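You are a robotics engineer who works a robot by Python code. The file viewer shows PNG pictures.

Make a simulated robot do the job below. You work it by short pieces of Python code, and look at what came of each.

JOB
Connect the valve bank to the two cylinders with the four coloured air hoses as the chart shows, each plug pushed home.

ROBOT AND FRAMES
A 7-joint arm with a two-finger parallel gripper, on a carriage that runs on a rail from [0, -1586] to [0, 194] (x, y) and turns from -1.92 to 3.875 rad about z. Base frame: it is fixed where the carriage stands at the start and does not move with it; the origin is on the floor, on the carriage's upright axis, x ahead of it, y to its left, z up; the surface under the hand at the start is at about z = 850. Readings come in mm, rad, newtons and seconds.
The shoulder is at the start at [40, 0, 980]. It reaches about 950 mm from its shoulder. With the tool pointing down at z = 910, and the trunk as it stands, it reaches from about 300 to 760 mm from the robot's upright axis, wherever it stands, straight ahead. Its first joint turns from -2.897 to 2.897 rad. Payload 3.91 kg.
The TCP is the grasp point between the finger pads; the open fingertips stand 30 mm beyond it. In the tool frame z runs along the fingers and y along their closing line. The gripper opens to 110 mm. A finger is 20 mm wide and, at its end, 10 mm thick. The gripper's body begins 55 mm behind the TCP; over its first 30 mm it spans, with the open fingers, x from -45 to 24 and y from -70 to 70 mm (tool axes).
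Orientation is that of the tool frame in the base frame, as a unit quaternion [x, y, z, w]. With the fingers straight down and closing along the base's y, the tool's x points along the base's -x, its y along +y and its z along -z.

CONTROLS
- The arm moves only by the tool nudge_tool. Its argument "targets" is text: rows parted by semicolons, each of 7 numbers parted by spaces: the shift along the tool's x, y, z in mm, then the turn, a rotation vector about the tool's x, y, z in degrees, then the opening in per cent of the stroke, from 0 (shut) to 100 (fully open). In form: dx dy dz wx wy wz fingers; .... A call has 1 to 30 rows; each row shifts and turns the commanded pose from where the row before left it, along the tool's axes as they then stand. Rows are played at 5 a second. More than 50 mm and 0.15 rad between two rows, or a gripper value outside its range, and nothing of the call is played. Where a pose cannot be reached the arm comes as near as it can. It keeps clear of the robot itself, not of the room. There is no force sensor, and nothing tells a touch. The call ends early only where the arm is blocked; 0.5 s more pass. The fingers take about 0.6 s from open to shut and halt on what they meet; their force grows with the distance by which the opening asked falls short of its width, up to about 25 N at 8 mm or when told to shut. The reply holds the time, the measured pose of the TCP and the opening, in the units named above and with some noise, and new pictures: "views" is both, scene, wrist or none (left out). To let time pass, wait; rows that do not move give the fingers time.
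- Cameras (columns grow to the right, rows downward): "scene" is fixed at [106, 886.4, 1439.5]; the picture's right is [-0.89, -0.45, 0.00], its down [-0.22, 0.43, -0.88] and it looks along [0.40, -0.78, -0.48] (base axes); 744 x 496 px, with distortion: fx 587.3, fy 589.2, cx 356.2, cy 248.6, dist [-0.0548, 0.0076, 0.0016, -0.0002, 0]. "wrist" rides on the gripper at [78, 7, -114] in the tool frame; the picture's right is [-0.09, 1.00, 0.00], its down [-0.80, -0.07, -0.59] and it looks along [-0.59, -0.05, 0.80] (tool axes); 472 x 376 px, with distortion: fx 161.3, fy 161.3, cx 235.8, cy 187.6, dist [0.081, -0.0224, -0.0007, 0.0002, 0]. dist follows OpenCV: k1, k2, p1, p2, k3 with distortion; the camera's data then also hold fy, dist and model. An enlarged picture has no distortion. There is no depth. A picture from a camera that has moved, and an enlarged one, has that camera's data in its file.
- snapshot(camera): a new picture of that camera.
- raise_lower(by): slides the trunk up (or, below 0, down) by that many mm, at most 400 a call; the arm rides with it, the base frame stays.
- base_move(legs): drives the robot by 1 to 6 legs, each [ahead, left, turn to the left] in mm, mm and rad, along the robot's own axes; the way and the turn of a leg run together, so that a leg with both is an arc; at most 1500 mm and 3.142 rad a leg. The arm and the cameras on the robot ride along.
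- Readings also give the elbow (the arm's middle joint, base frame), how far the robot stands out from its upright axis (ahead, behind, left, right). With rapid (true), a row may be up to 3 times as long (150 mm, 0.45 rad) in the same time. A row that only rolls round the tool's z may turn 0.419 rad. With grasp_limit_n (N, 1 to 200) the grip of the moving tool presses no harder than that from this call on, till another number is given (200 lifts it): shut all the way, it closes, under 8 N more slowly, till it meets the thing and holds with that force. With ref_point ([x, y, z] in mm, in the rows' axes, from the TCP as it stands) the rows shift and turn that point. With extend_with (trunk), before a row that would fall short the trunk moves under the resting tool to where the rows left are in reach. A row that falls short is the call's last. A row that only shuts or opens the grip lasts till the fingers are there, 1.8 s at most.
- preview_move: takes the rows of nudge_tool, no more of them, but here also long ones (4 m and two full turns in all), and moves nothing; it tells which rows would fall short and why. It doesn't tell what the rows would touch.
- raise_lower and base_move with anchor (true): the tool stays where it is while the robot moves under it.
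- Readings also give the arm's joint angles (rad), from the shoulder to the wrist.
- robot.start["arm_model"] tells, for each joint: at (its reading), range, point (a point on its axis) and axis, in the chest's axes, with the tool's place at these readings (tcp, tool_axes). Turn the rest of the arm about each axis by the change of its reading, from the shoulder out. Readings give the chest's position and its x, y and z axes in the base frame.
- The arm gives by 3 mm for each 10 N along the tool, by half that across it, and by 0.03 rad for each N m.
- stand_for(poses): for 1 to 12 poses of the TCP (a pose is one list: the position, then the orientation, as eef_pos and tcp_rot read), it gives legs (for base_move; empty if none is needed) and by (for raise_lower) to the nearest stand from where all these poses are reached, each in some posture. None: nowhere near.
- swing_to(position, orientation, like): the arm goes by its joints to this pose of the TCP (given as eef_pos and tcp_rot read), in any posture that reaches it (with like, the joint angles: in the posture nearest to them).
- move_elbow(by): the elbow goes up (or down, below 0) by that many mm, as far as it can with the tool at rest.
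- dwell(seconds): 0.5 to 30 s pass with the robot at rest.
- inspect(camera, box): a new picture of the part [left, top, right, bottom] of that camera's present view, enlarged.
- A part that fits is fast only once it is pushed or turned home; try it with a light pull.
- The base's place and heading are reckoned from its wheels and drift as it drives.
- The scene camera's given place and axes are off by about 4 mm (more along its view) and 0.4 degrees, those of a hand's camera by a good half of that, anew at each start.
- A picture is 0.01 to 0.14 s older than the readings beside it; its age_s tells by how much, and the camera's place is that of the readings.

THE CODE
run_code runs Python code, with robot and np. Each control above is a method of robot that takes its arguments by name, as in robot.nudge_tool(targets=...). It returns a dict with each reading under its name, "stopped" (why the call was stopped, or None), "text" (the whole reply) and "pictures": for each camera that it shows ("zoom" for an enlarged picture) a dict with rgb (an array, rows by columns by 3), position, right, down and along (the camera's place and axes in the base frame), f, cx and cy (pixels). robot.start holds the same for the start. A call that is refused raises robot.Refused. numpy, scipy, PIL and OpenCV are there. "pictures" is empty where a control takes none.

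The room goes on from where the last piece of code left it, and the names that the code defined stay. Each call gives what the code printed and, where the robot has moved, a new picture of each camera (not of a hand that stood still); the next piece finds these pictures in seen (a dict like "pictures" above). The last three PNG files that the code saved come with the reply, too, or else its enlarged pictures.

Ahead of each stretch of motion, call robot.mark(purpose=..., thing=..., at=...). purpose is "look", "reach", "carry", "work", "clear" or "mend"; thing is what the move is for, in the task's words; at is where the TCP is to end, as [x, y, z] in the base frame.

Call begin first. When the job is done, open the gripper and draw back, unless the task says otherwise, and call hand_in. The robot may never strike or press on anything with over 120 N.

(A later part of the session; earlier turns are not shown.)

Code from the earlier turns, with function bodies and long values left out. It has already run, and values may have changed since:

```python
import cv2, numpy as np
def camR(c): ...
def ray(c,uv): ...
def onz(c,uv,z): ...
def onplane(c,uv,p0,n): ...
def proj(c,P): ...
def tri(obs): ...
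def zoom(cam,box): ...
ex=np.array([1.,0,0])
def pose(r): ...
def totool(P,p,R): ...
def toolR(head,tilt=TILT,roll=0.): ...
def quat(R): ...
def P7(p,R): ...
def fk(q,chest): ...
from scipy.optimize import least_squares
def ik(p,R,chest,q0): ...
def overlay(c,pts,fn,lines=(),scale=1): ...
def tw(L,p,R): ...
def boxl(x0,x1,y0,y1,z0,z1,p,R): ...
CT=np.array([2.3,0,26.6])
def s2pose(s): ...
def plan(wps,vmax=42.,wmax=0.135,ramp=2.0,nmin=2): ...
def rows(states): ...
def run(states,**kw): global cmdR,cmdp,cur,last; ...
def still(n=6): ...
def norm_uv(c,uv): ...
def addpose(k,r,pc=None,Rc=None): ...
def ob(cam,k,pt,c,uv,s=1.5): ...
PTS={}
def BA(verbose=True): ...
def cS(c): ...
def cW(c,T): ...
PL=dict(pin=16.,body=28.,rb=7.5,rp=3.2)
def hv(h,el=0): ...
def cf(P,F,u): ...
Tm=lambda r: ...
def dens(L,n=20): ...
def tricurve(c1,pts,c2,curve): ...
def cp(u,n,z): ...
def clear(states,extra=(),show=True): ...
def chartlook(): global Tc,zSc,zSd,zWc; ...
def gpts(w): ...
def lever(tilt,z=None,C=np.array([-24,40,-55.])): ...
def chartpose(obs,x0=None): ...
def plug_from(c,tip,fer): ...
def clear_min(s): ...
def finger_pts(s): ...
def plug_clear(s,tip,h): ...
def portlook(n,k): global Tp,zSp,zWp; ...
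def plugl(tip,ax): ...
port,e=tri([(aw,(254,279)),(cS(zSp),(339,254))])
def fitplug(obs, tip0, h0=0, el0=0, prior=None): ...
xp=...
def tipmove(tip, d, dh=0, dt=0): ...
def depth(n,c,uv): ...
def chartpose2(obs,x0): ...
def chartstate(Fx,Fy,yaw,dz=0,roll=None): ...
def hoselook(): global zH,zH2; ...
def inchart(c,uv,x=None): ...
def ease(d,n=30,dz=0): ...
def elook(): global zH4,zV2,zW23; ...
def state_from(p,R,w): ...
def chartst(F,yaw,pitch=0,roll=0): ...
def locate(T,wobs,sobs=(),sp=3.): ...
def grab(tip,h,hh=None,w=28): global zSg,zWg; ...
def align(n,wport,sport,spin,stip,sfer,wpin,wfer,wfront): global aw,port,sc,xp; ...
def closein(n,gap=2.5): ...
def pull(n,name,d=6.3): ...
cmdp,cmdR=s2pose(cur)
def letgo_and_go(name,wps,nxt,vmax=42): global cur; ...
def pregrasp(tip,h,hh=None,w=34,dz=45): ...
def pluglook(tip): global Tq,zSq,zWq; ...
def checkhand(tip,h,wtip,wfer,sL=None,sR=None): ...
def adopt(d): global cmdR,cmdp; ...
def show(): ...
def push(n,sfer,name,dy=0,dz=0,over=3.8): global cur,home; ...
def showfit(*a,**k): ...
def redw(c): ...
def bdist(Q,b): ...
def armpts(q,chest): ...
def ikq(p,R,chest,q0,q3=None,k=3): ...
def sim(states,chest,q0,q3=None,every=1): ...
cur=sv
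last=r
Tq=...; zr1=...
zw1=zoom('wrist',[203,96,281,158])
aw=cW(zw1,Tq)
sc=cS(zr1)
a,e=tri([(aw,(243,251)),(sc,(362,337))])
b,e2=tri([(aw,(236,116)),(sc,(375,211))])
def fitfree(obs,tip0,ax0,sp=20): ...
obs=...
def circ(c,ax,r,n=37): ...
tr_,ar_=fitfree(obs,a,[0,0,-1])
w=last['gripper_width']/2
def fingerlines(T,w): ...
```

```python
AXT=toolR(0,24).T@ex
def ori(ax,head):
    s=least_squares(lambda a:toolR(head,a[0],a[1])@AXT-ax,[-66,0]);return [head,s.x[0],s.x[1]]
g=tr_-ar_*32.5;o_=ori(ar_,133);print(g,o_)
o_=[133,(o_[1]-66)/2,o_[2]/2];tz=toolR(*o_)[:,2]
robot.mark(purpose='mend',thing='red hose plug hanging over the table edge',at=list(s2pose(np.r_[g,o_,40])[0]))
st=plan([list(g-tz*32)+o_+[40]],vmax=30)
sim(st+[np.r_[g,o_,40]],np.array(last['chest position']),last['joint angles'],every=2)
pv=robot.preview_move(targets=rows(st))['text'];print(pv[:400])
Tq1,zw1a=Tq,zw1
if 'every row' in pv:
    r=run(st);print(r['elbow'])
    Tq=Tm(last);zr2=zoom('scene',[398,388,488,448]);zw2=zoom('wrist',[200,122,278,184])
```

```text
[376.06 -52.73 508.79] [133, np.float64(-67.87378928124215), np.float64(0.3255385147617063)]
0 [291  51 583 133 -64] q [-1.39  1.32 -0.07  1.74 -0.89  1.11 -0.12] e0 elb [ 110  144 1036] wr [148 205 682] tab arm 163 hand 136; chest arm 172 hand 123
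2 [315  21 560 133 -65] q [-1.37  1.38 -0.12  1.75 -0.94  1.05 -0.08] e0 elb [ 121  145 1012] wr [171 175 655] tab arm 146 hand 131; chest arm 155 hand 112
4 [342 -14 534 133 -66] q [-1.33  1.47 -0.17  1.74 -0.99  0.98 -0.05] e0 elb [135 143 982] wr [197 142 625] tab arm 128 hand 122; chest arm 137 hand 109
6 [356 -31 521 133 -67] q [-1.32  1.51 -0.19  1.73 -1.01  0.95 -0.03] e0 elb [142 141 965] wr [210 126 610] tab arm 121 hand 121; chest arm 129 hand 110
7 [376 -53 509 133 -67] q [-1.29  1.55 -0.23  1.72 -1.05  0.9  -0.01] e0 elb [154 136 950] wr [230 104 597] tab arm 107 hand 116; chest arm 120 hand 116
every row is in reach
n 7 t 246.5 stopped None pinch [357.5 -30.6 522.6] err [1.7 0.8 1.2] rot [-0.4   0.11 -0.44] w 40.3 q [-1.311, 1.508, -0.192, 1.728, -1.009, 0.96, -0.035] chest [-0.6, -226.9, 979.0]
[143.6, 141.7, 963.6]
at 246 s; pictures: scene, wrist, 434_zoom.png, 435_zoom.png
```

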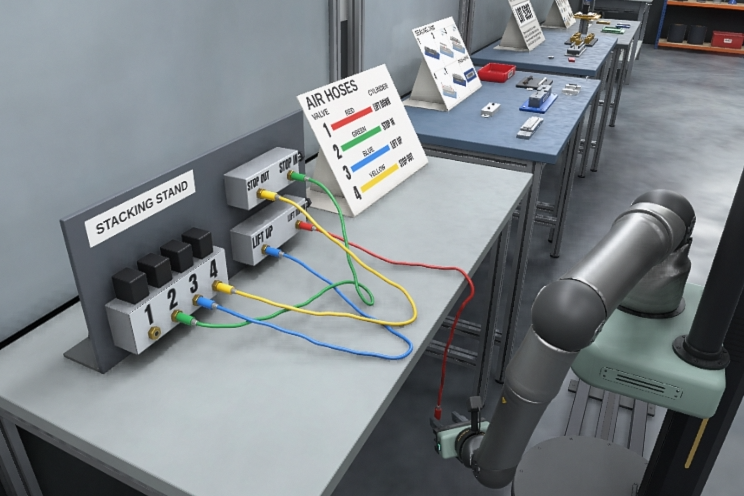

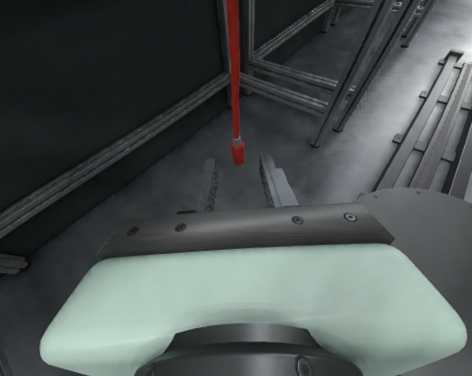

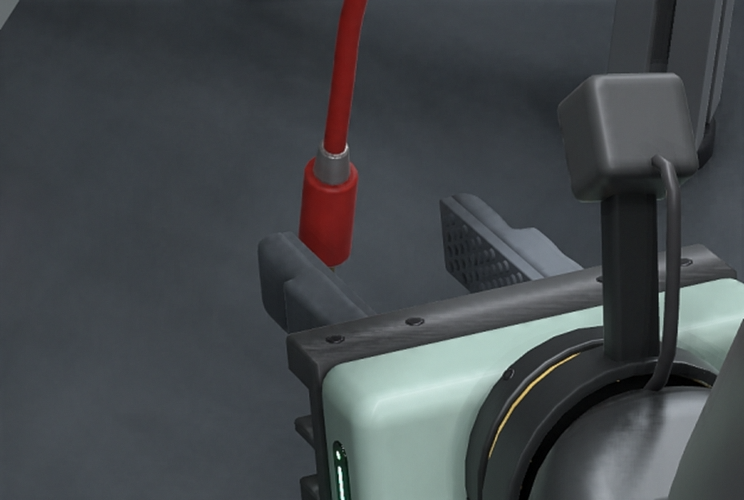

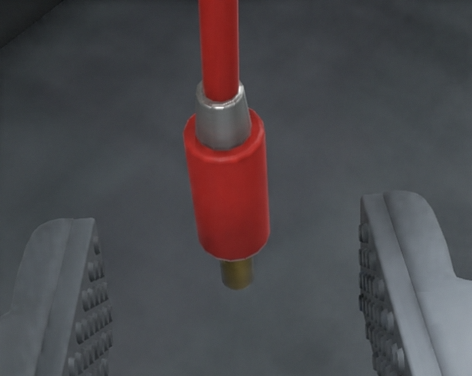

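```python
aw2=cW(zw2,Tq);sc2=cS(zr2)
obs2=[(aw2,'body',(184,145)),(aw2,'body',(266,140)),(aw2,'body',(196,225)),(aw2,'body',(270,220)),(aw2,'pin',(221,270)),(aw2,'pin',(253,268)),(aw2,'tip',(238,290)),(aw2,'fer',(220,92)),(aw2,'front',(235,261))]
t1,a1=fitfree(obs2+[o for o in obs if o[0] is aw],tr_,ar_)
t2,a2=fitfree(obs2+[o for o in obs if o[0] is sc],tr_,ar_)
t3,a3=fitfree(obs2+obs,tr_,ar_)
t4,a4=fitfree(obs2,tr_,ar_,sp=2)
for t,a in [(t1,a1),(t2,a2),(t3,a3),(t4,a4)]:
    print('pinch pt in tool',(Tq[1].T@(t-a*32.5-Tq[0])-CT).round(1),'axis',(Tq[1].T@a).round(3),AXT.round(3))
w=last['gripper_width']/2
overlay(sc2,[],'/tmp/b.png',plugl(t3,a3)+fingerlines(Tq,w),scale=2);overlay(aw2,[],'/tmp/a.png',plugl(t3,a3)+fingerlines(Tq,w),scale=2);None
```

```text
tip [374.73 -51.08 479.85] axis [ 0.03 -0.04 -1.  ] res [ 0.4 -1.2  0.8 -1.   0.9 -2.2  1.1 -0.7  0.2 -0.7  1.9 -0.4  1.2 -0.4  1.9 -0.6  1.7  1.6  1.1 -0.2  1.1  0.6  0.  -0. ]
tip [376.38 -52.41 477.97] axis [ 0.02 -0.03 -1.  ] res [ 0.3  0.7  0.4  0.9  0.  -0.7  0.3  0.3 -0.2  0.5  0.1  0.6 -0.6 -0.4  0.4  0.3  0.  -0.3  0.4  1.  -0.  -0. ]
tip [376.42 -52.9  477.07] axis [ 0.02 -0.03 -1.  ] res [ 1.6 -0.4  1.9 -0.4  1.6 -2.2  0.1 -0.3 -0.2 -0.1  0.5 -0.4  2.4 -0.4  2.8 -0.6  2.2  1.4  1.4 -0.1  1.3  0.8  0.8 -0.7 -0.   0.1  1.1 -0.1  0.1 -0.1  1.7
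 -0.  -0. ]
tip [375.79 -51.73 479.09] axis [ 0.03 -0.03 -1.  ] res [ 0.2  0.   0.1  0.6 -0.3 -0.7  0.1  0.  -0.2  0.2  0.4  0.1 -0.3]
pinch pt in tool [ 1.   0.4 27.1] axis [-0.9  -0.    0.44] [-0.91  0.    0.41]
pinch pt in tool [ 0.3  0.1 30.3] axis [-0.91 -0.    0.42] [-0.91  0.    0.41]
pinch pt in tool [-0.3  0.3 31.1] axis [-0.91 -0.    0.42] [-0.91  0.    0.41]
pinch pt in tool [ 0.9  0.2 28.7] axis [-0.9  -0.01  0.43] [-0.91  0.    0.41]
at 246 s; pictures: b.png, a.png
```

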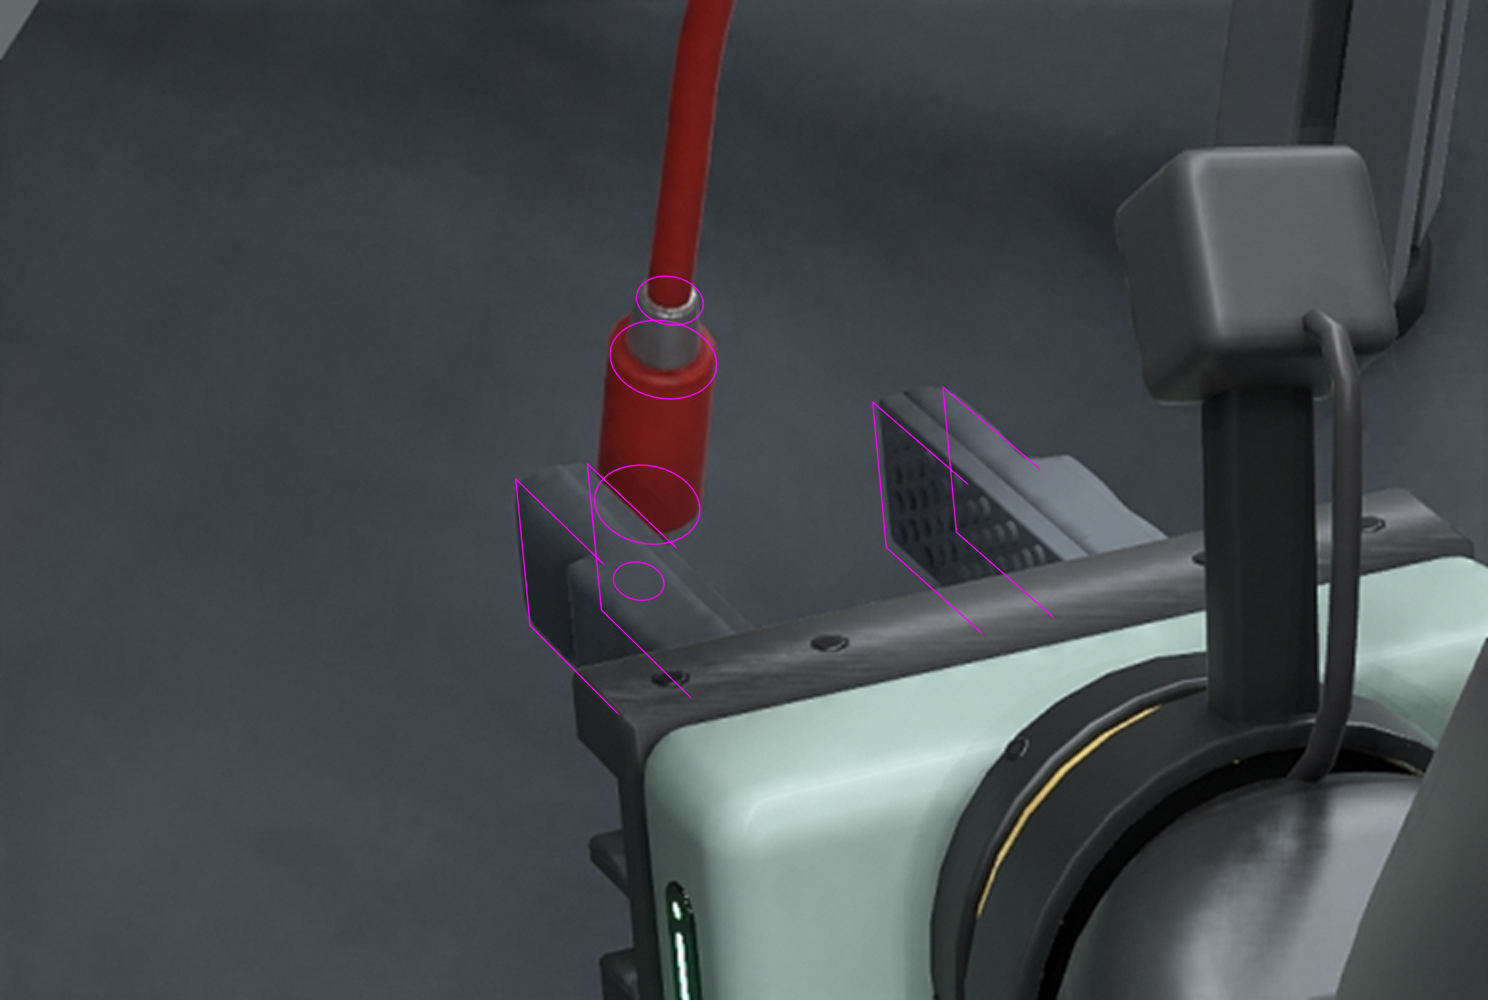

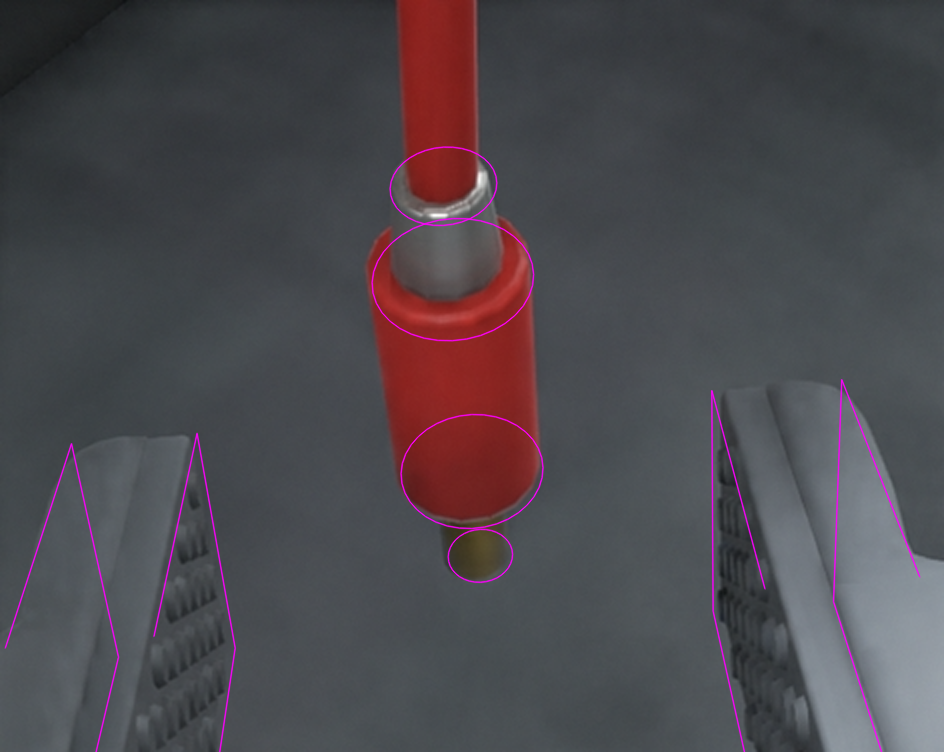

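```python
s=cur.copy();s[:3]+=cmdR@np.array([0.9,0.1,31.2]);s[6]=27;s[4]-=0.7
st=plan([s],vmax=14);r=run(st)
Tq=Tm(last);zr3=zoom('scene',[398,388,488,448]);zw3=zoom('wrist',[200,142,278,205])
```

```text
n 5 t 248.1 stopped None pinch [378.3 -53.4 511. ] err [ 2.7 -0.7  1. ] rot [-0.12 -0.11 -0.56] w 27.1 q [-1.286, 1.552, -0.23, 1.719, -1.042, 0.92, -0.01] chest [-0.6, -226.9, 979.0]
at 248 s; pictures: scene, wrist, 438_zoom.png, 439_zoom.png
```

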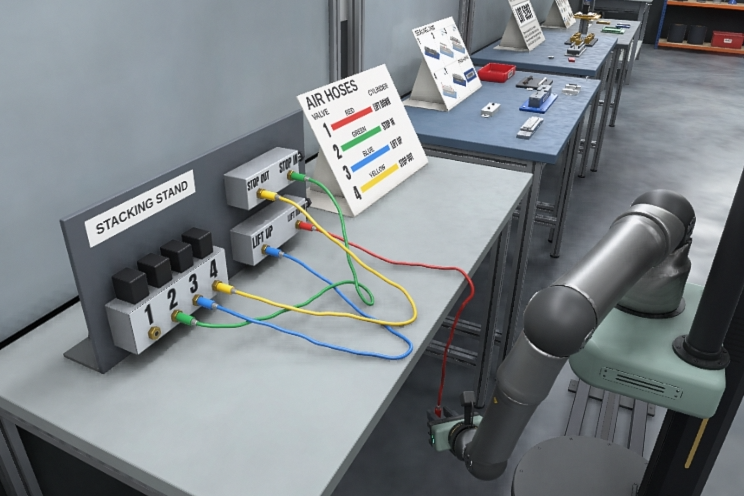

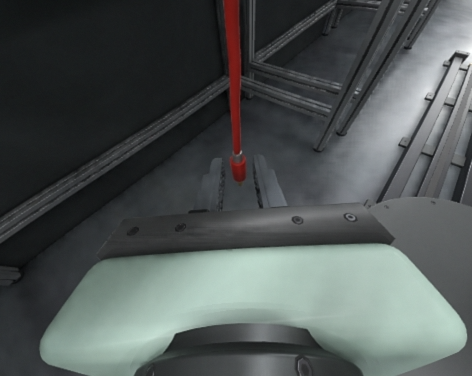

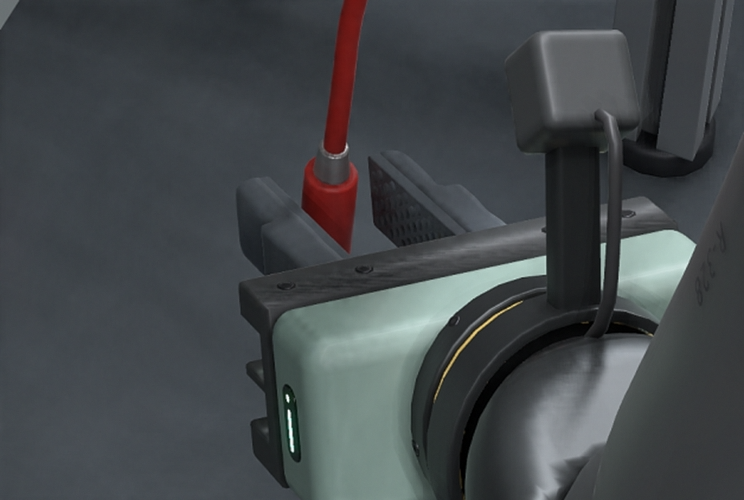

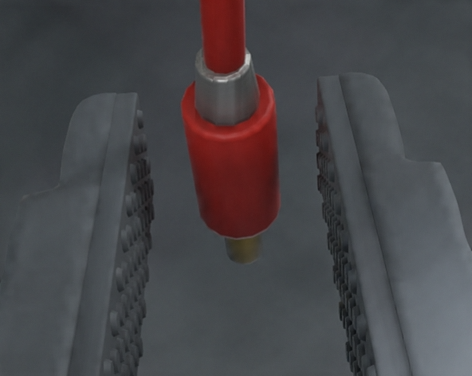

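```python
s=cur.copy();s[6]=0;r=run([s])
zr4=zoom('scene',[398,388,488,448]);zw4=zoom('wrist',[200,142,278,205])
```

```text
n 1 t 248.7 stopped None pinch [378.3 -53.4 511. ] err [ 2.7 -0.7  1. ] rot [-0.12 -0.11 -0.56] w 12.8 q [-1.286, 1.552, -0.23, 1.719, -1.042, 0.92, -0.01] chest [-0.6, -226.8, 979.0]
at 249 s; pictures: scene, wrist, 442_zoom.png, 443_zoom.png
```

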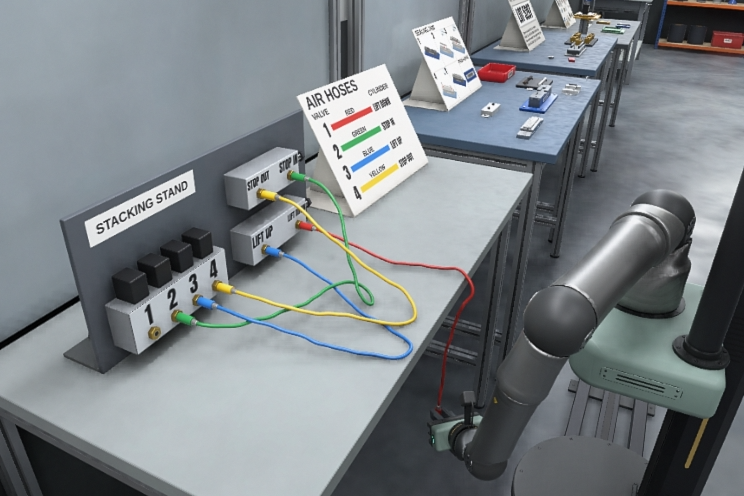

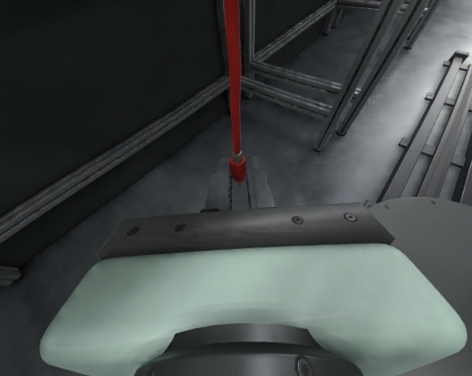

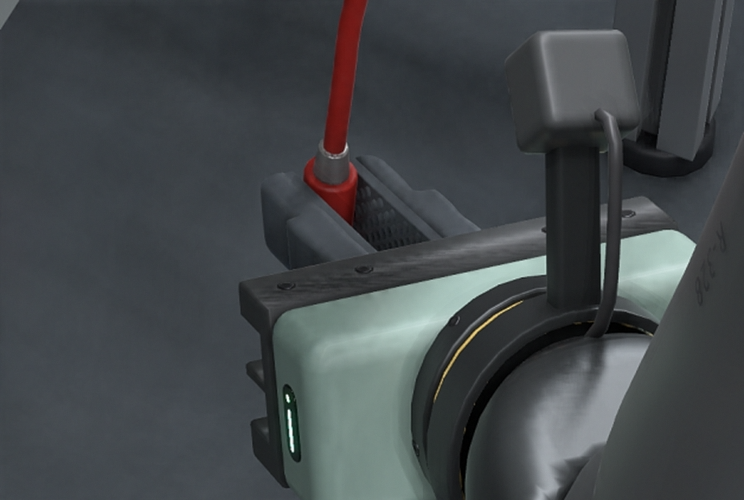

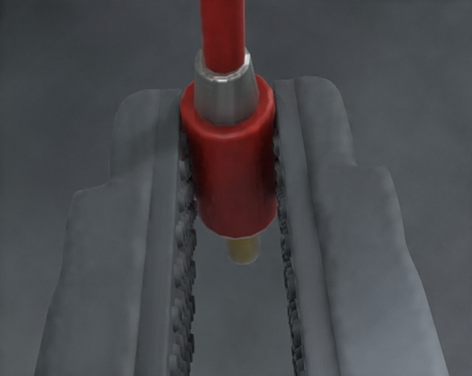

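```python
w3=[[310,20,560,129,-48,0,0],[248,78,665,126,-24,0,0],[222,100,820,122,5,0,0],[270,104,985,112,22,0,0],[390,105,1075,98,24,0,0]]
st=plan(w3,vmax=38,wmax=0.12);print(len(st))
sim(st,np.array(last['chest position']),last['joint angles'],every=2)
def fer(s): p,R=s2pose(s);return p+R@CT-R@AXT*21.3
print([int(np.linalg.norm(fer(s)-[352,-89,850])) for s in st]);print([int(np.linalg.norm(fer(s)-[660,-31,904])) for s in st])
pv=robot.preview_move(targets=rows(st))['text'];print(pv[:400])
```

```text
22
0 [370 -46 513 133 -66] q [-1.29  1.53 -0.22  1.73 -1.04  0.91 -0.01] e0 elb [153 137 958] wr [226 111 605] tab arm 108 hand 115; chest arm 122 hand 115
2 [331  -2 540 130 -55] q [-1.27  1.34 -0.13  1.83 -1.    0.83 -0.05] e0 elb [ 157  133 1029] wr [208 144 671] tab arm 108 hand 99; chest arm 138 hand 112
4 [291  39 583 128 -42] q [-1.22  1.12 -0.03  1.96 -0.96  0.74 -0.1 ] e0 elb [ 165  109 1112] wr [195 161 755] tab arm 110 hand 83; chest arm 151 hand 111
6 [257  70 641 127 -29] q [-1.13  0.89  0.09  2.09 -0.88  0.66 -0.18] e0 elb [ 173   62 1190] wr [189 162 842] tab arm 113 hand 75; chest arm 163 hand 114
8 [238  87 705 125 -16] q [-0.95  0.66  0.24  2.2  -0.75  0.58 -0.34] e0 elb [ 185   -9 1257] wr [200 140 927] tab arm 120 hand 71; chest arm 176 hand 113
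10 [225  96 773 123  -2] q [-0.66  0.46  0.48  2.28 -0.49  0.53 -0.62] e0 elb [ 186  -92 1305] wr [ 218  106 1004] tab arm 154 hand 69; chest arm 203 hand 114
12 [224 101 847 121   9] q [-0.3   0.28  0.75  2.29 -0.1   0.58 -1.  ] e0 elb [ 156 -163 1337] wr [ 240   74 1076] tab arm 202 hand 96; chest arm 250 hand 147
14 [241 103 919 117  17] q [-0.08  0.1   0.83  2.24  0.29  0.73 -1.36] e0 elb [ 102 -194 1354] wr [ 271   45 1141] tab arm 252 hand 113; chest arm 307 hand 188
16 [271 104 987 112  22] q [ 0.    0.    0.77  2.12  0.45  0.92 -1.45] e0 elb [  67 -201 1359] wr [ 303   25 1203] tab arm 306 hand 146; chest arm 370 hand 242
18 [ 324  105 1040  105   24] q [ 0.04  0.03  0.73  1.95  0.41  1.04 -1.34] e0 elb [  81 -203 1358] wr [ 347   18 1253] tab arm 334 hand 184; chest arm 425 hand 305
20 [ 381  105 1071   99   24] q [ 0.04  0.12  0.69  1.77  0.33  1.09 -1.21] e0 elb [ 116 -205 1352] wr [ 396   14 1284] tab arm 323 hand 215; chest arm 453 hand 360
21 [ 390  105 1075   98   24] q [ 0.03  0.14  0.69  1.74  0.31  1.1  -1.19] e0 elb [ 122 -206 1351] wr [ 403   14 1288] tab arm 321 hand 219; chest arm 455 hand 367
[319, 312, 301, 291, 280, 269, 258, 245, 233, 224, 216, 211, 208, 208, 213, 221, 233, 245, 257, 271, 282, 286]
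[470, 472, 474, 475, 476, 476, 474, 469, 464, 459, 455, 450, 443, 435, 425, 416, 406, 392, 375, 356, 342, 337]
every row is in reach
at 249 s; pictures: scene, wrist
```

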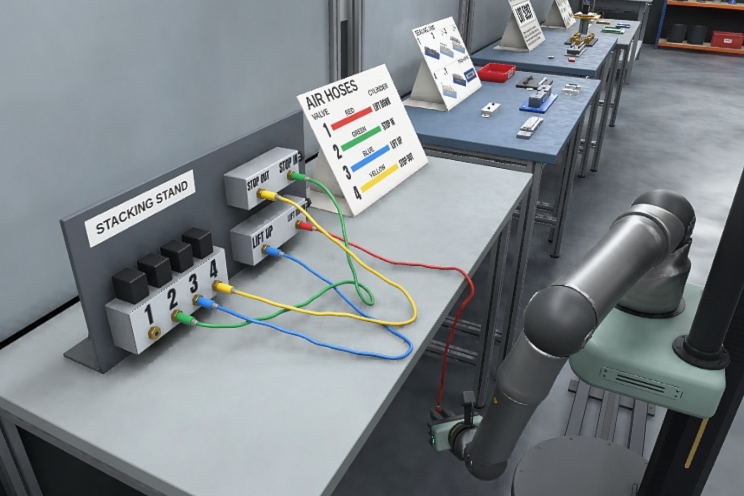

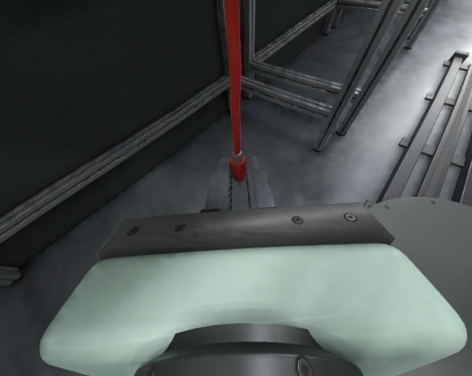

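```python
w3=[[310,28,562,128,-50,0,0],[250,105,672,122,-28,0,0],[235,155,825,114,-8,0,0],[285,168,980,104,4,0,0],[400,165,1065,92,10,0,0]]
st=plan(w3,vmax=38,wmax=0.12);print(len(st))
sim(st,np.array(last['chest position']),last['joint angles'],every=2)
print([int(np.linalg.norm(fer(s)-[352,-89,850])) for s in st]);print([int(np.linalg.norm(fer(s)-[660,-31,904])) for s in st])
pv=robot.preview_move(targets=rows(st))['text'];print(pv[:400])
if 'every row' in pv:
    robot.mark(purpose='carry',thing='red hose plug to valve 1',at=list(s2pose(np.r_[PTS['V1']-[47.5,0,0],0,23.5,0,0])[0]))
    r=run(st)
```

```text
22
0 [370 -46 513 133 -66] q [-1.29  1.53 -0.22  1.73 -1.04  0.91 -0.02] e0 elb [153 137 957] wr [226 111 604] tab arm 109 hand 115; chest arm 122 hand 115
2 [333   0 539 130 -57] q [-1.27  1.36 -0.13  1.8  -0.99  0.87 -0.06] e0 elb [ 156  134 1022] wr [208 149 664] tab arm 109 hand 102; chest arm 141 hand 115
4 [294  47 581 127 -45] q [-1.22  1.16 -0.02  1.89 -0.91  0.83 -0.12] e0 elb [ 164  114 1097] wr [195 180 743] tab arm 110 hand 87; chest arm 162 hand 122
6 [262  85 635 124 -34] q [-1.15  0.96  0.09  1.97 -0.82  0.8  -0.19] e0 elb [ 171   79 1167] wr [188 195 825] tab arm 114 hand 79; chest arm 185 hand 137
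8 [245 117 699 121 -24] q [-1.04  0.76  0.21  2.01 -0.69  0.78 -0.3 ] e0 elb [ 178   27 1228] wr [197 199 910] tab arm 116 hand 69; chest arm 216 hand 156
10 [237 142 768 117 -14] q [-0.92  0.59  0.33  2.03 -0.52  0.79 -0.42] e0 elb [ 177  -28 1275] wr [210 195 991] tab arm 150 hand 63; chest arm 255 hand 174
12 [236 157 840 113  -7] q [-0.8   0.43  0.42  2.02 -0.34  0.84 -0.54] e0 elb [ 161  -80 1310] wr [ 224  184 1070] tab arm 204 hand 94; chest arm 300 hand 207
14 [252 164 911 109  -1] q [-0.69  0.31  0.46  1.95 -0.18  0.93 -0.66] e0 elb [ 142 -120 1331] wr [ 250  170 1142] tab arm 260 hand 100; chest arm 351 hand 239
16 [283 168 978 104   4] q [-0.61  0.24  0.45  1.84 -0.07  1.04 -0.74] e0 elb [ 130 -143 1340] wr [ 287  155 1209] tab arm 315 hand 134; chest arm 400 hand 286
18 [ 335  168 1030   98    8] q [-0.54  0.24  0.42  1.68 -0.    1.15 -0.77] e0 elb [ 138 -151 1340] wr [ 339  139 1260] tab arm 314 hand 175; chest arm 434 hand 340
20 [ 391  165 1061   93   10] q [-0.49  0.3   0.38  1.51  0.01  1.23 -0.77] e0 elb [ 161 -146 1332] wr [ 393  129 1290] tab arm 305 hand 207; chest arm 446 hand 389
21 [ 400  165 1065   92   10] q [-0.48  0.31  0.38  1.49  0.01  1.24 -0.77] e0 elb [ 165 -145 1330] wr [ 401  127 1293] tab arm 304 hand 210; chest arm 445 hand 396
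[319, 312, 302, 294, 285, 277, 270, 263, 256, 252, 251, 251, 253, 256, 262, 270, 280, 290, 301, 312, 321, 324]
[470, 472, 474, 475, 476, 477, 477, 474, 469, 464, 460, 457, 454, 447, 439, 430, 420, 407, 391, 373, 359, 354]
every row is in reach
n 22 t 254.1 stopped None pinch [ 401.5  167.5 1064.9] err [ 1.4  2.7 -0.1] rot [-0.25 -0.17 -0.06] w 12.8 q [-0.466, 0.314, 0.407, 1.484, -0.007, 1.241, -0.756] chest [-0.6, -226.8, 979.0]
at 254 s; pictures: scene, wrist
```

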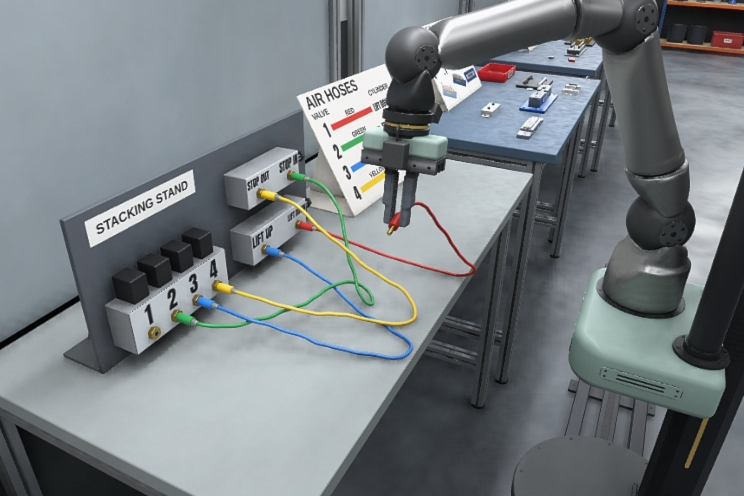

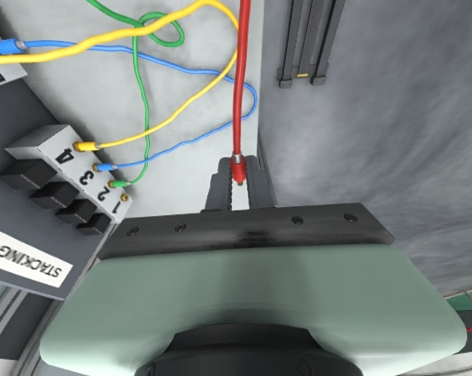

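```python
p0,R0=pose(last);c0=np.array(last['chest position'])
r=robot.base_move(legs=[[0,240,0]]);last=r;print(r['text'])
p1,R1=pose(r);print(p1-p0,np.array(r['chest position'])-c0)
adopt(np.array(r['chest position'])-c0);print(p1-cmdp)
```

```text
t: 256.0
eef_pos: [402.0, 404.6, 1092.4]
tcp_rot: [0.715, -0.694, -0.061, -0.061]
gripper_width: 12.8
joint angles: [-0.464, 0.314, 0.407, 1.484, -0.007, 1.239, -0.756]
elbow: [171.0, 91.1, 1330.9]
trunk travel left (down, up): [-423.0, 167.0]
robot x, y, heading: [2.2, 16.2, -0.005]
stands out: [458.0, 209.0, 425.0, 1811.0]
chest position: [0.9, 15.0, 978.8]
chest axes: [[1.0, -0.0009, 0.0], [0.0009, 1.0, -0.0001], [0.0, 0.0001, 1.0]]
[  0.5 239.3   0.9] [  1.5 241.8  -0.2]
[0.42 0.15 1.  ]
at 256 s; pictures: scene, wrist
```

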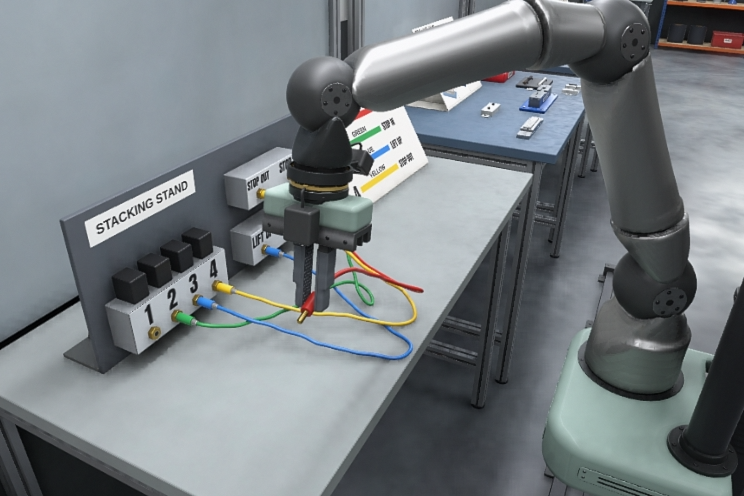

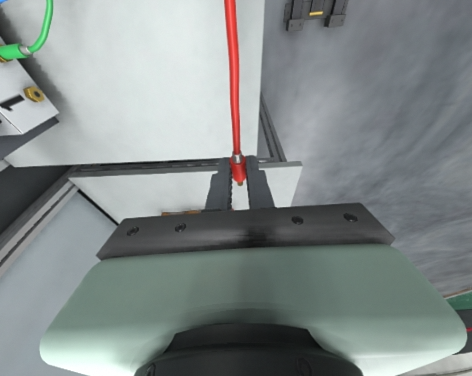

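```python
P=PTS['V1'];pre=[P[0]-48.5,P[1],P[2]+0.5,0,23.5,0,0]
st=plan([[505,405,1000,54,17,0,0],[605,387,922,8,23,0,0],pre],vmax=34,wmax=0.12);clear(st)
sim(st,np.array(last['chest position']),last['joint angles'],every=4)
pv=robot.preview_move(targets=rows(st))['text'];print(len(st),pv[:300])
if 'every row' in pv:
    run(st);portlook('V1',0)
```

```text
{'rail': (70.4, 15), 'table': (120.8, 15), 'body': (76.3, 15), 'bump': (51.5, 15), 'fingers': (25.5, 15), 'cam': (144.0, 15), 'flange': (77.8, 15), 'wrist': (112.6, 15)}
0 [ 406  407 1062   90   10] q [-0.46  0.32  0.4   1.49 -0.    1.23 -0.74] e0 elb [ 171   96 1329] wr [ 407  367 1290] tab arm 301 hand 207; chest arm 445 hand 398
4 [ 476  406 1020   65   15] q [-0.47  0.4   0.29  1.49 -0.01  1.02 -0.41] e0 elb [ 196  107 1315] wr [ 452  353 1244] tab arm 290 hand 164; chest arm 430 hand 409
8 [536 401 975  39  19] q [-0.57  0.48  0.13  1.5  -0.08  0.84  0.04] e0 elb [ 213  131 1299] wr [ 478  355 1194] tab arm 281 hand 119; chest arm 411 hand 386
12 [592 389 930  12  23] q [-0.72  0.61 -0.1   1.43 -0.16  0.76  0.53] e0 elb [ 230  175 1270] wr [ 507  371 1144] tab arm 244 hand 74; chest arm 385 hand 390
15 [648 383 905   0  24] q [-0.72  0.77 -0.17  1.22 -0.15  0.83  0.7 ] e0 elb [ 264  201 1226] wr [ 558  383 1118] tab arm 218 hand 48; chest arm 358 hand 427
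16 every row is in reach
n 16 t 260.2 stopped None pinch [649.9 381.2 908.3] err [ 1.6 -1.5  3.7] rot [ 0.07 -0.4  -0.34] w 12.8 q [-0.709, 0.764, -0.161, 1.222, -0.171, 0.824, 0.71] chest [0.9, 15.5, 978.8]
at 260 s; pictures: scene, wrist, 454_zoom.png, 455_zoom.png
```

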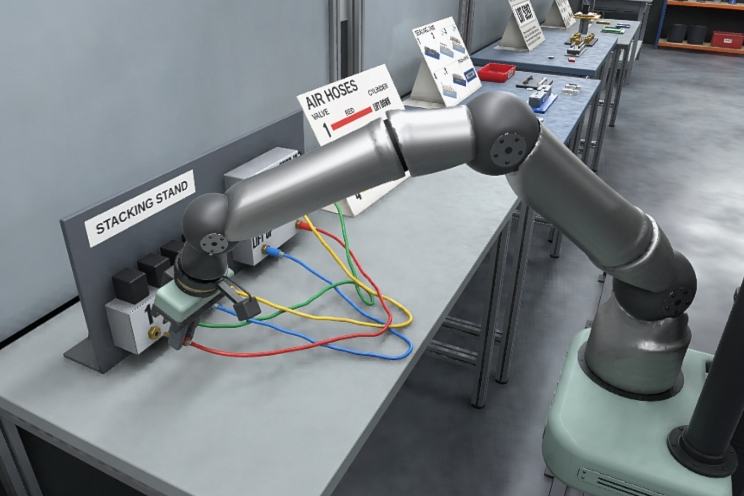

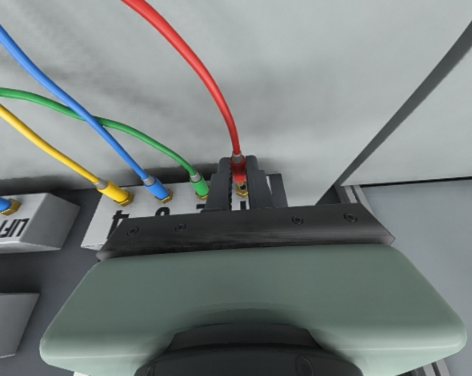

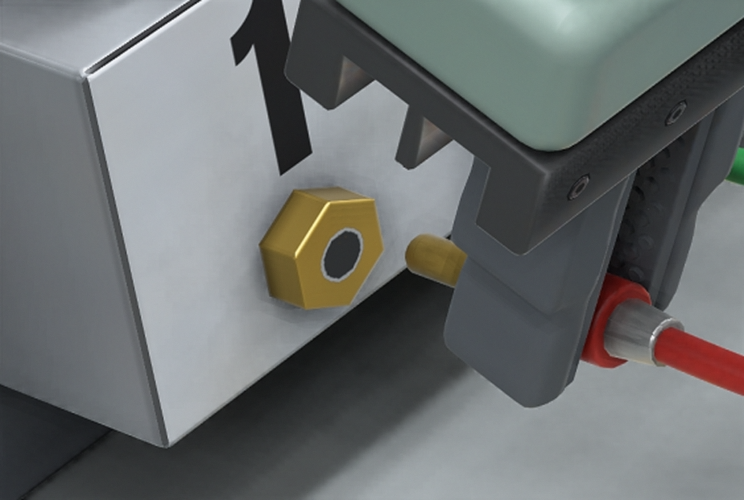

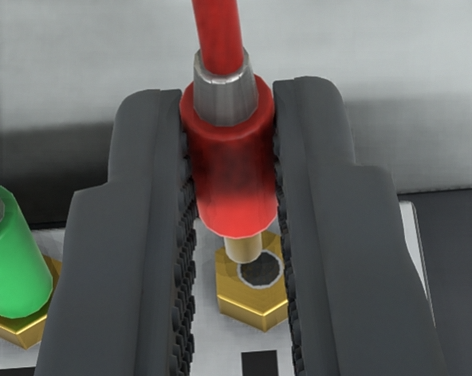

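```python
align('V1',(260,269),(342,254.5),[(430,235),(450,241),(420,275),(447,285)],(405,252),(668,343),[(224,246),(262,244)],(220,61),(240,238))
overlay(sc,[port],'/tmp/b.png',plugl(xp[:3],hv(*xp[3:])));overlay(aw,[port],'/tmp/a.png',plugl(xp[:3],hv(*xp[3:])),scale=2);None
```

```text
port [694.37 384.66 905.42] [array([-0.4,  1.5]), array([0.5, 1.8])] [696.56 382.71 904.1 ]
tip [680.64 382.11 909.57] head,el [ 0.01 -0.39] res [-0.8  0.1 -0.7 -0.5  0.1 -0.4 -0.4  0.  -0.3  0.3 -0.4  1.3  0.2  0.6  0.  -0. ]
port-tip [13.74  2.54 -4.15]
at 260 s; pictures: b.png, a.png
```

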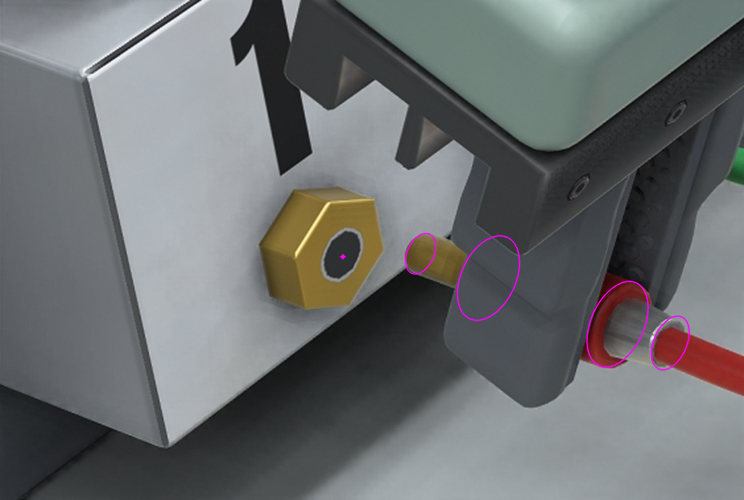

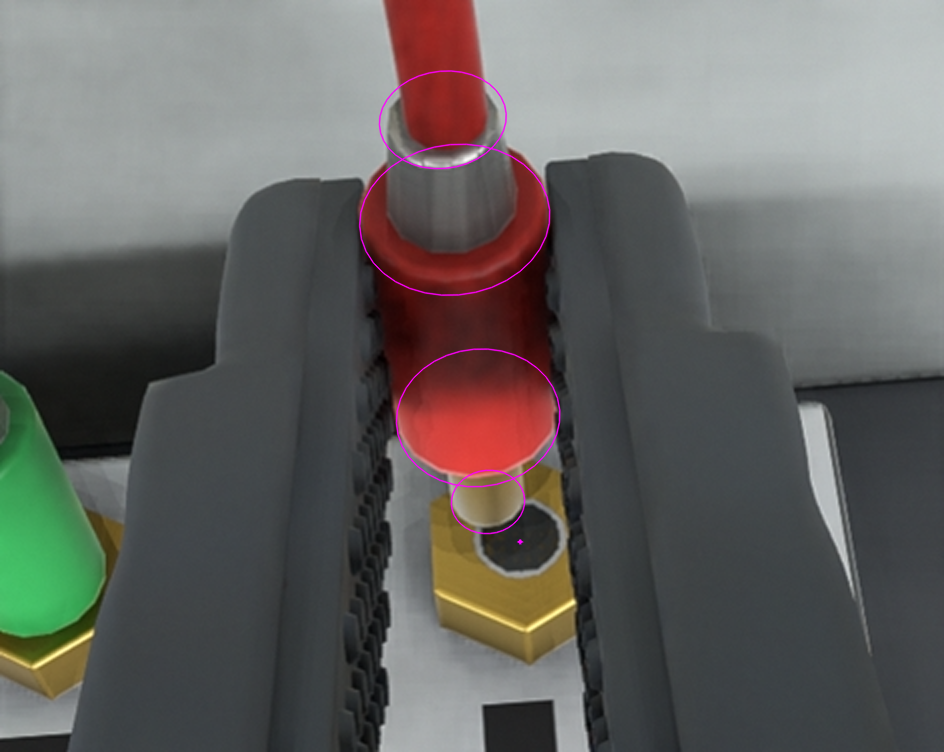

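```python
port=port-[0,0.5,0];closein('V1')
```

```text
[659.31 384.75 900.27  -0.    23.83   0.     0.  ]
{'rail': (59.4, 4), 'table': (116.1, 4), 'body': (65.7, 4), 'bump': (40.8, 4), 'fingers': (23.3, 3), 'cam': (133.6, 4), 'flange': (66.5, 4), 'wrist': (101.4, 4)}
n 5 t 261.6 stopped None pinch [660.8 381.6 902.8] err [ 1.4 -3.2  2.6] rot [ 0.07 -0.07 -0.33] w 12.8 q [-0.695, 0.798, -0.155, 1.173, -0.166, 0.838, 0.7] chest [-0.5, 15.7, 979.6]
at 262 s; pictures: scene, wrist, 458_zoom.png, 459_zoom.png
```

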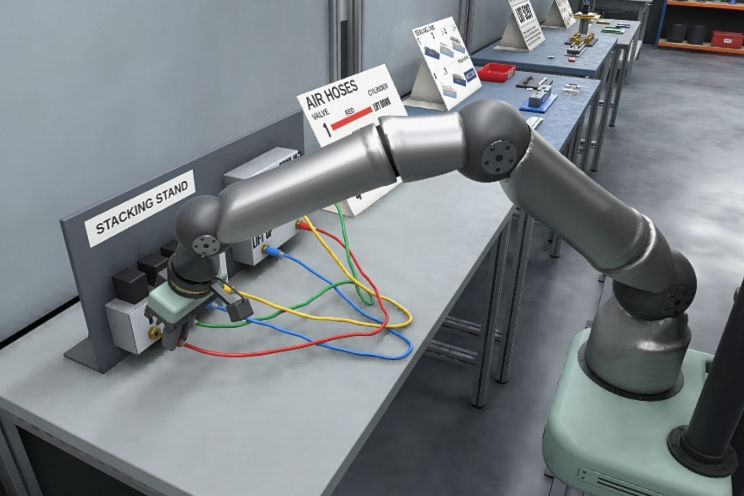

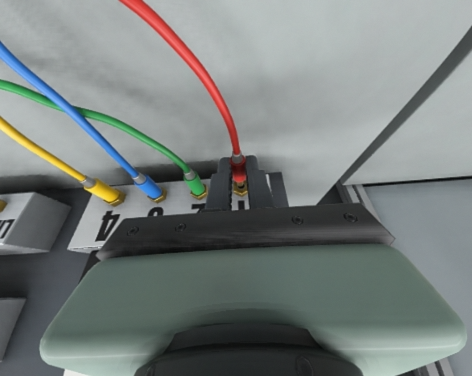

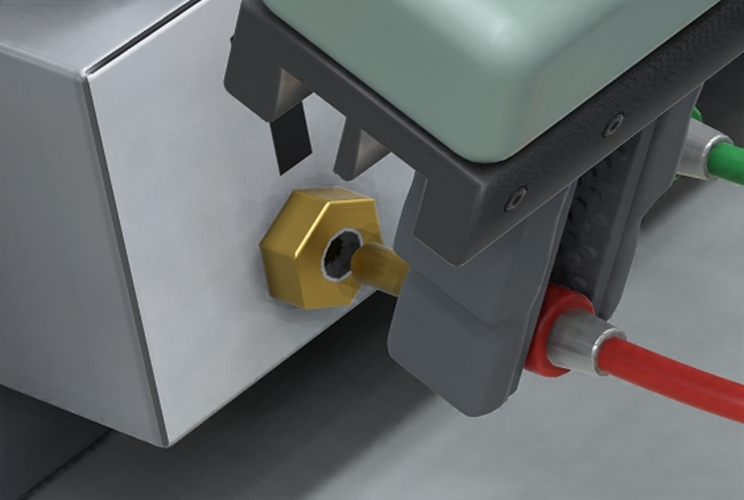

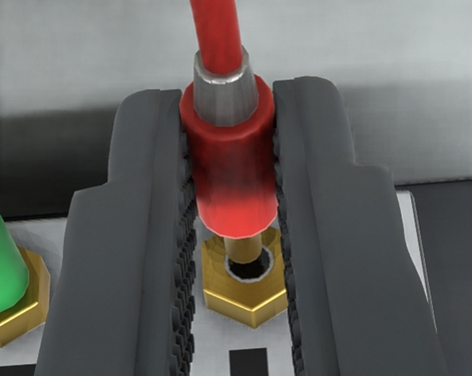

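```python
align('V1',(249,263),(342,254.5),[(375,244),(393,250),(366,284),(392,294)],(351,262),(610,352),[(224,246),(262,244)],(220,61),(240,238))
overlay(sc,[port],'/tmp/b.png',plugl(xp[:3],hv(*xp[3:])));overlay(aw,[port],'/tmp/a.png',plugl(xp[:3],hv(*xp[3:])),scale=2);None
```

```text
port [695.12 384.03 904.9 ] [array([-0.2,  0.9]), array([0.3, 1.1])] [696.56 382.71 904.1 ]
tip [692.17 383.31 904.5 ] head,el [-0.03 -0.23] res [-0.7 -0.3 -0.9 -0.6  0.1 -0.7 -0.5 -0.2 -0.2  0.3 -0.2  1.4  0.3  0.6 -0.  -0. ]
port-tip [2.95 0.72 0.39]
at 262 s; pictures: b.png, a.png
```

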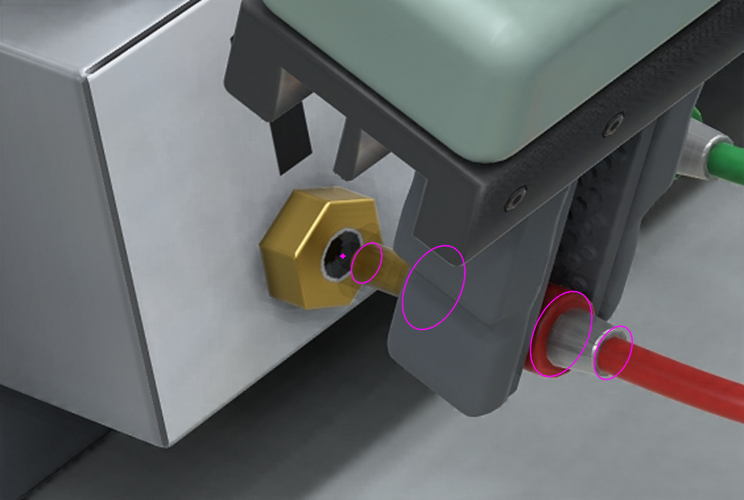

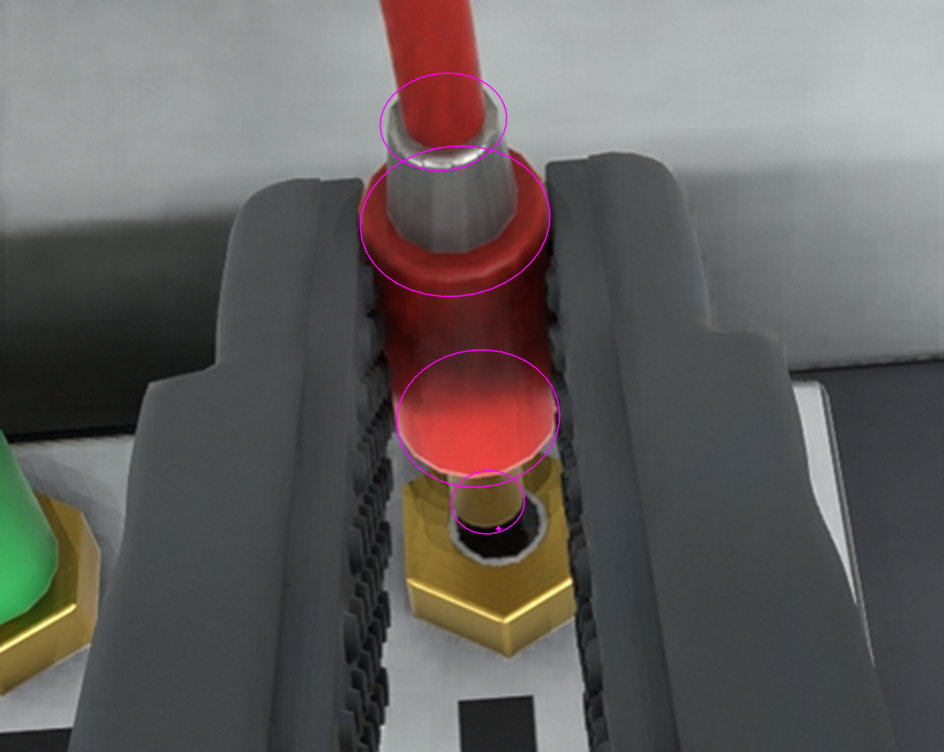

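```python
push('V1',(610,352),'red hose plug into valve 1',0.6,0.3)
```

```text
ferrule end from port face -57.01 off axis 0.14
travel 24.809303880438247
{'rail': (34.8, 7), 'table': (116.4, 0), 'body': (40.9, 7), 'bump': (16.0, 7), 'fingers': (-0.7, 7), 'cam': (116.5, 7), 'flange': (46.0, 7), 'wrist': (80.6, 7)}
n 9 t 263.5 stopped None pinch [679.8 383.9 902.3] err [-4.1 -1.4  1.9] rot [-0.15  0.65 -0.38] w 12.8 q [-0.661, 0.86, -0.141, 1.049, -0.15, 0.904, 0.667] chest [-0.6, 14.2, 979.1]
at 264 s; pictures: scene, wrist, 462_zoom.png, 463_zoom.png
```

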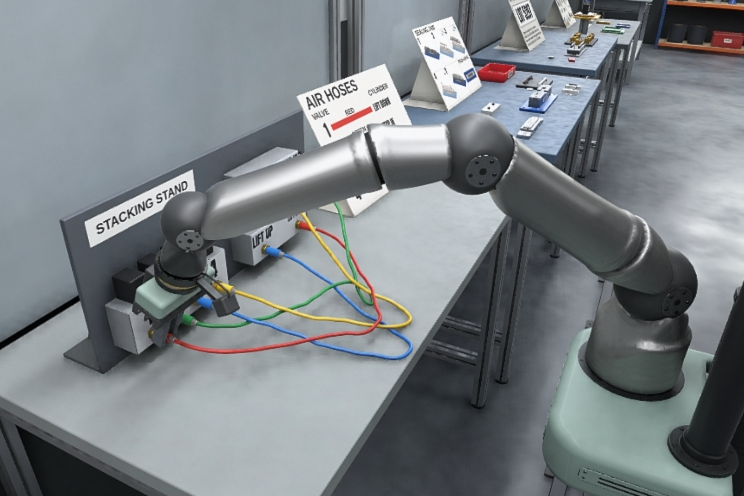

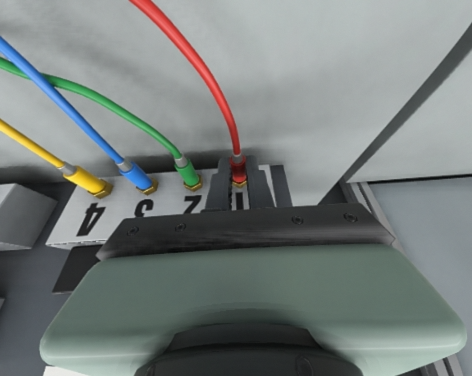

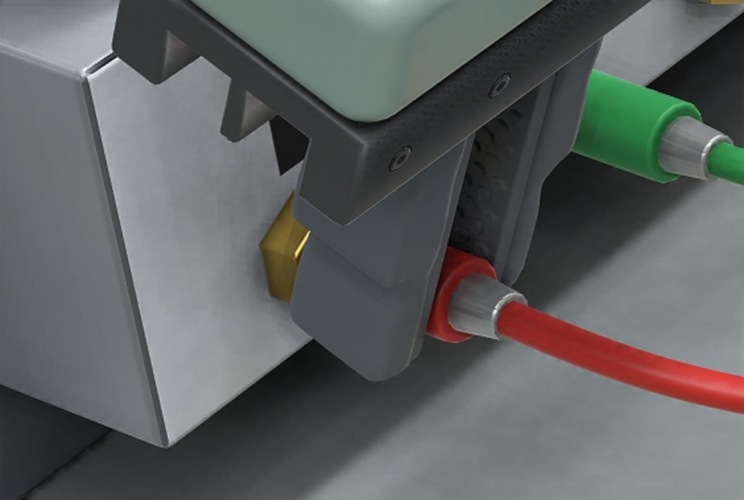

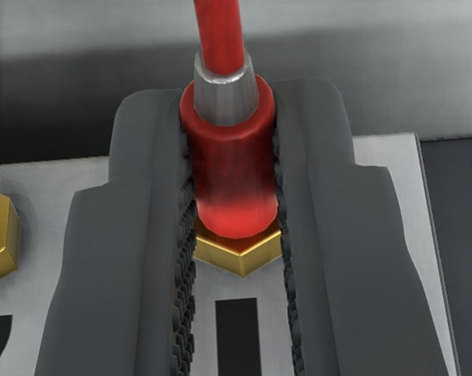

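```python
d=depth('V1',zSp,(510,316))
if d>-37.2: pull('V1','red hose plug in valve 1',d=7.3)
```

```text
ferrule end from port face -36.15 off axis 0.25
n 4 t 264.5 stopped None pinch [679.8 383.1 901.3] err [ 2.8 -2.3  0.7] rot [ 0.16 -0.4  -0.2 ] w 12.8 q [-0.67, 0.845, -0.148, 1.082, -0.157, 0.869, 0.674] chest [0.7, 16.4, 977.9]
at 265 s; pictures: scene, wrist, 466_zoom.png, 467_zoom.png
```

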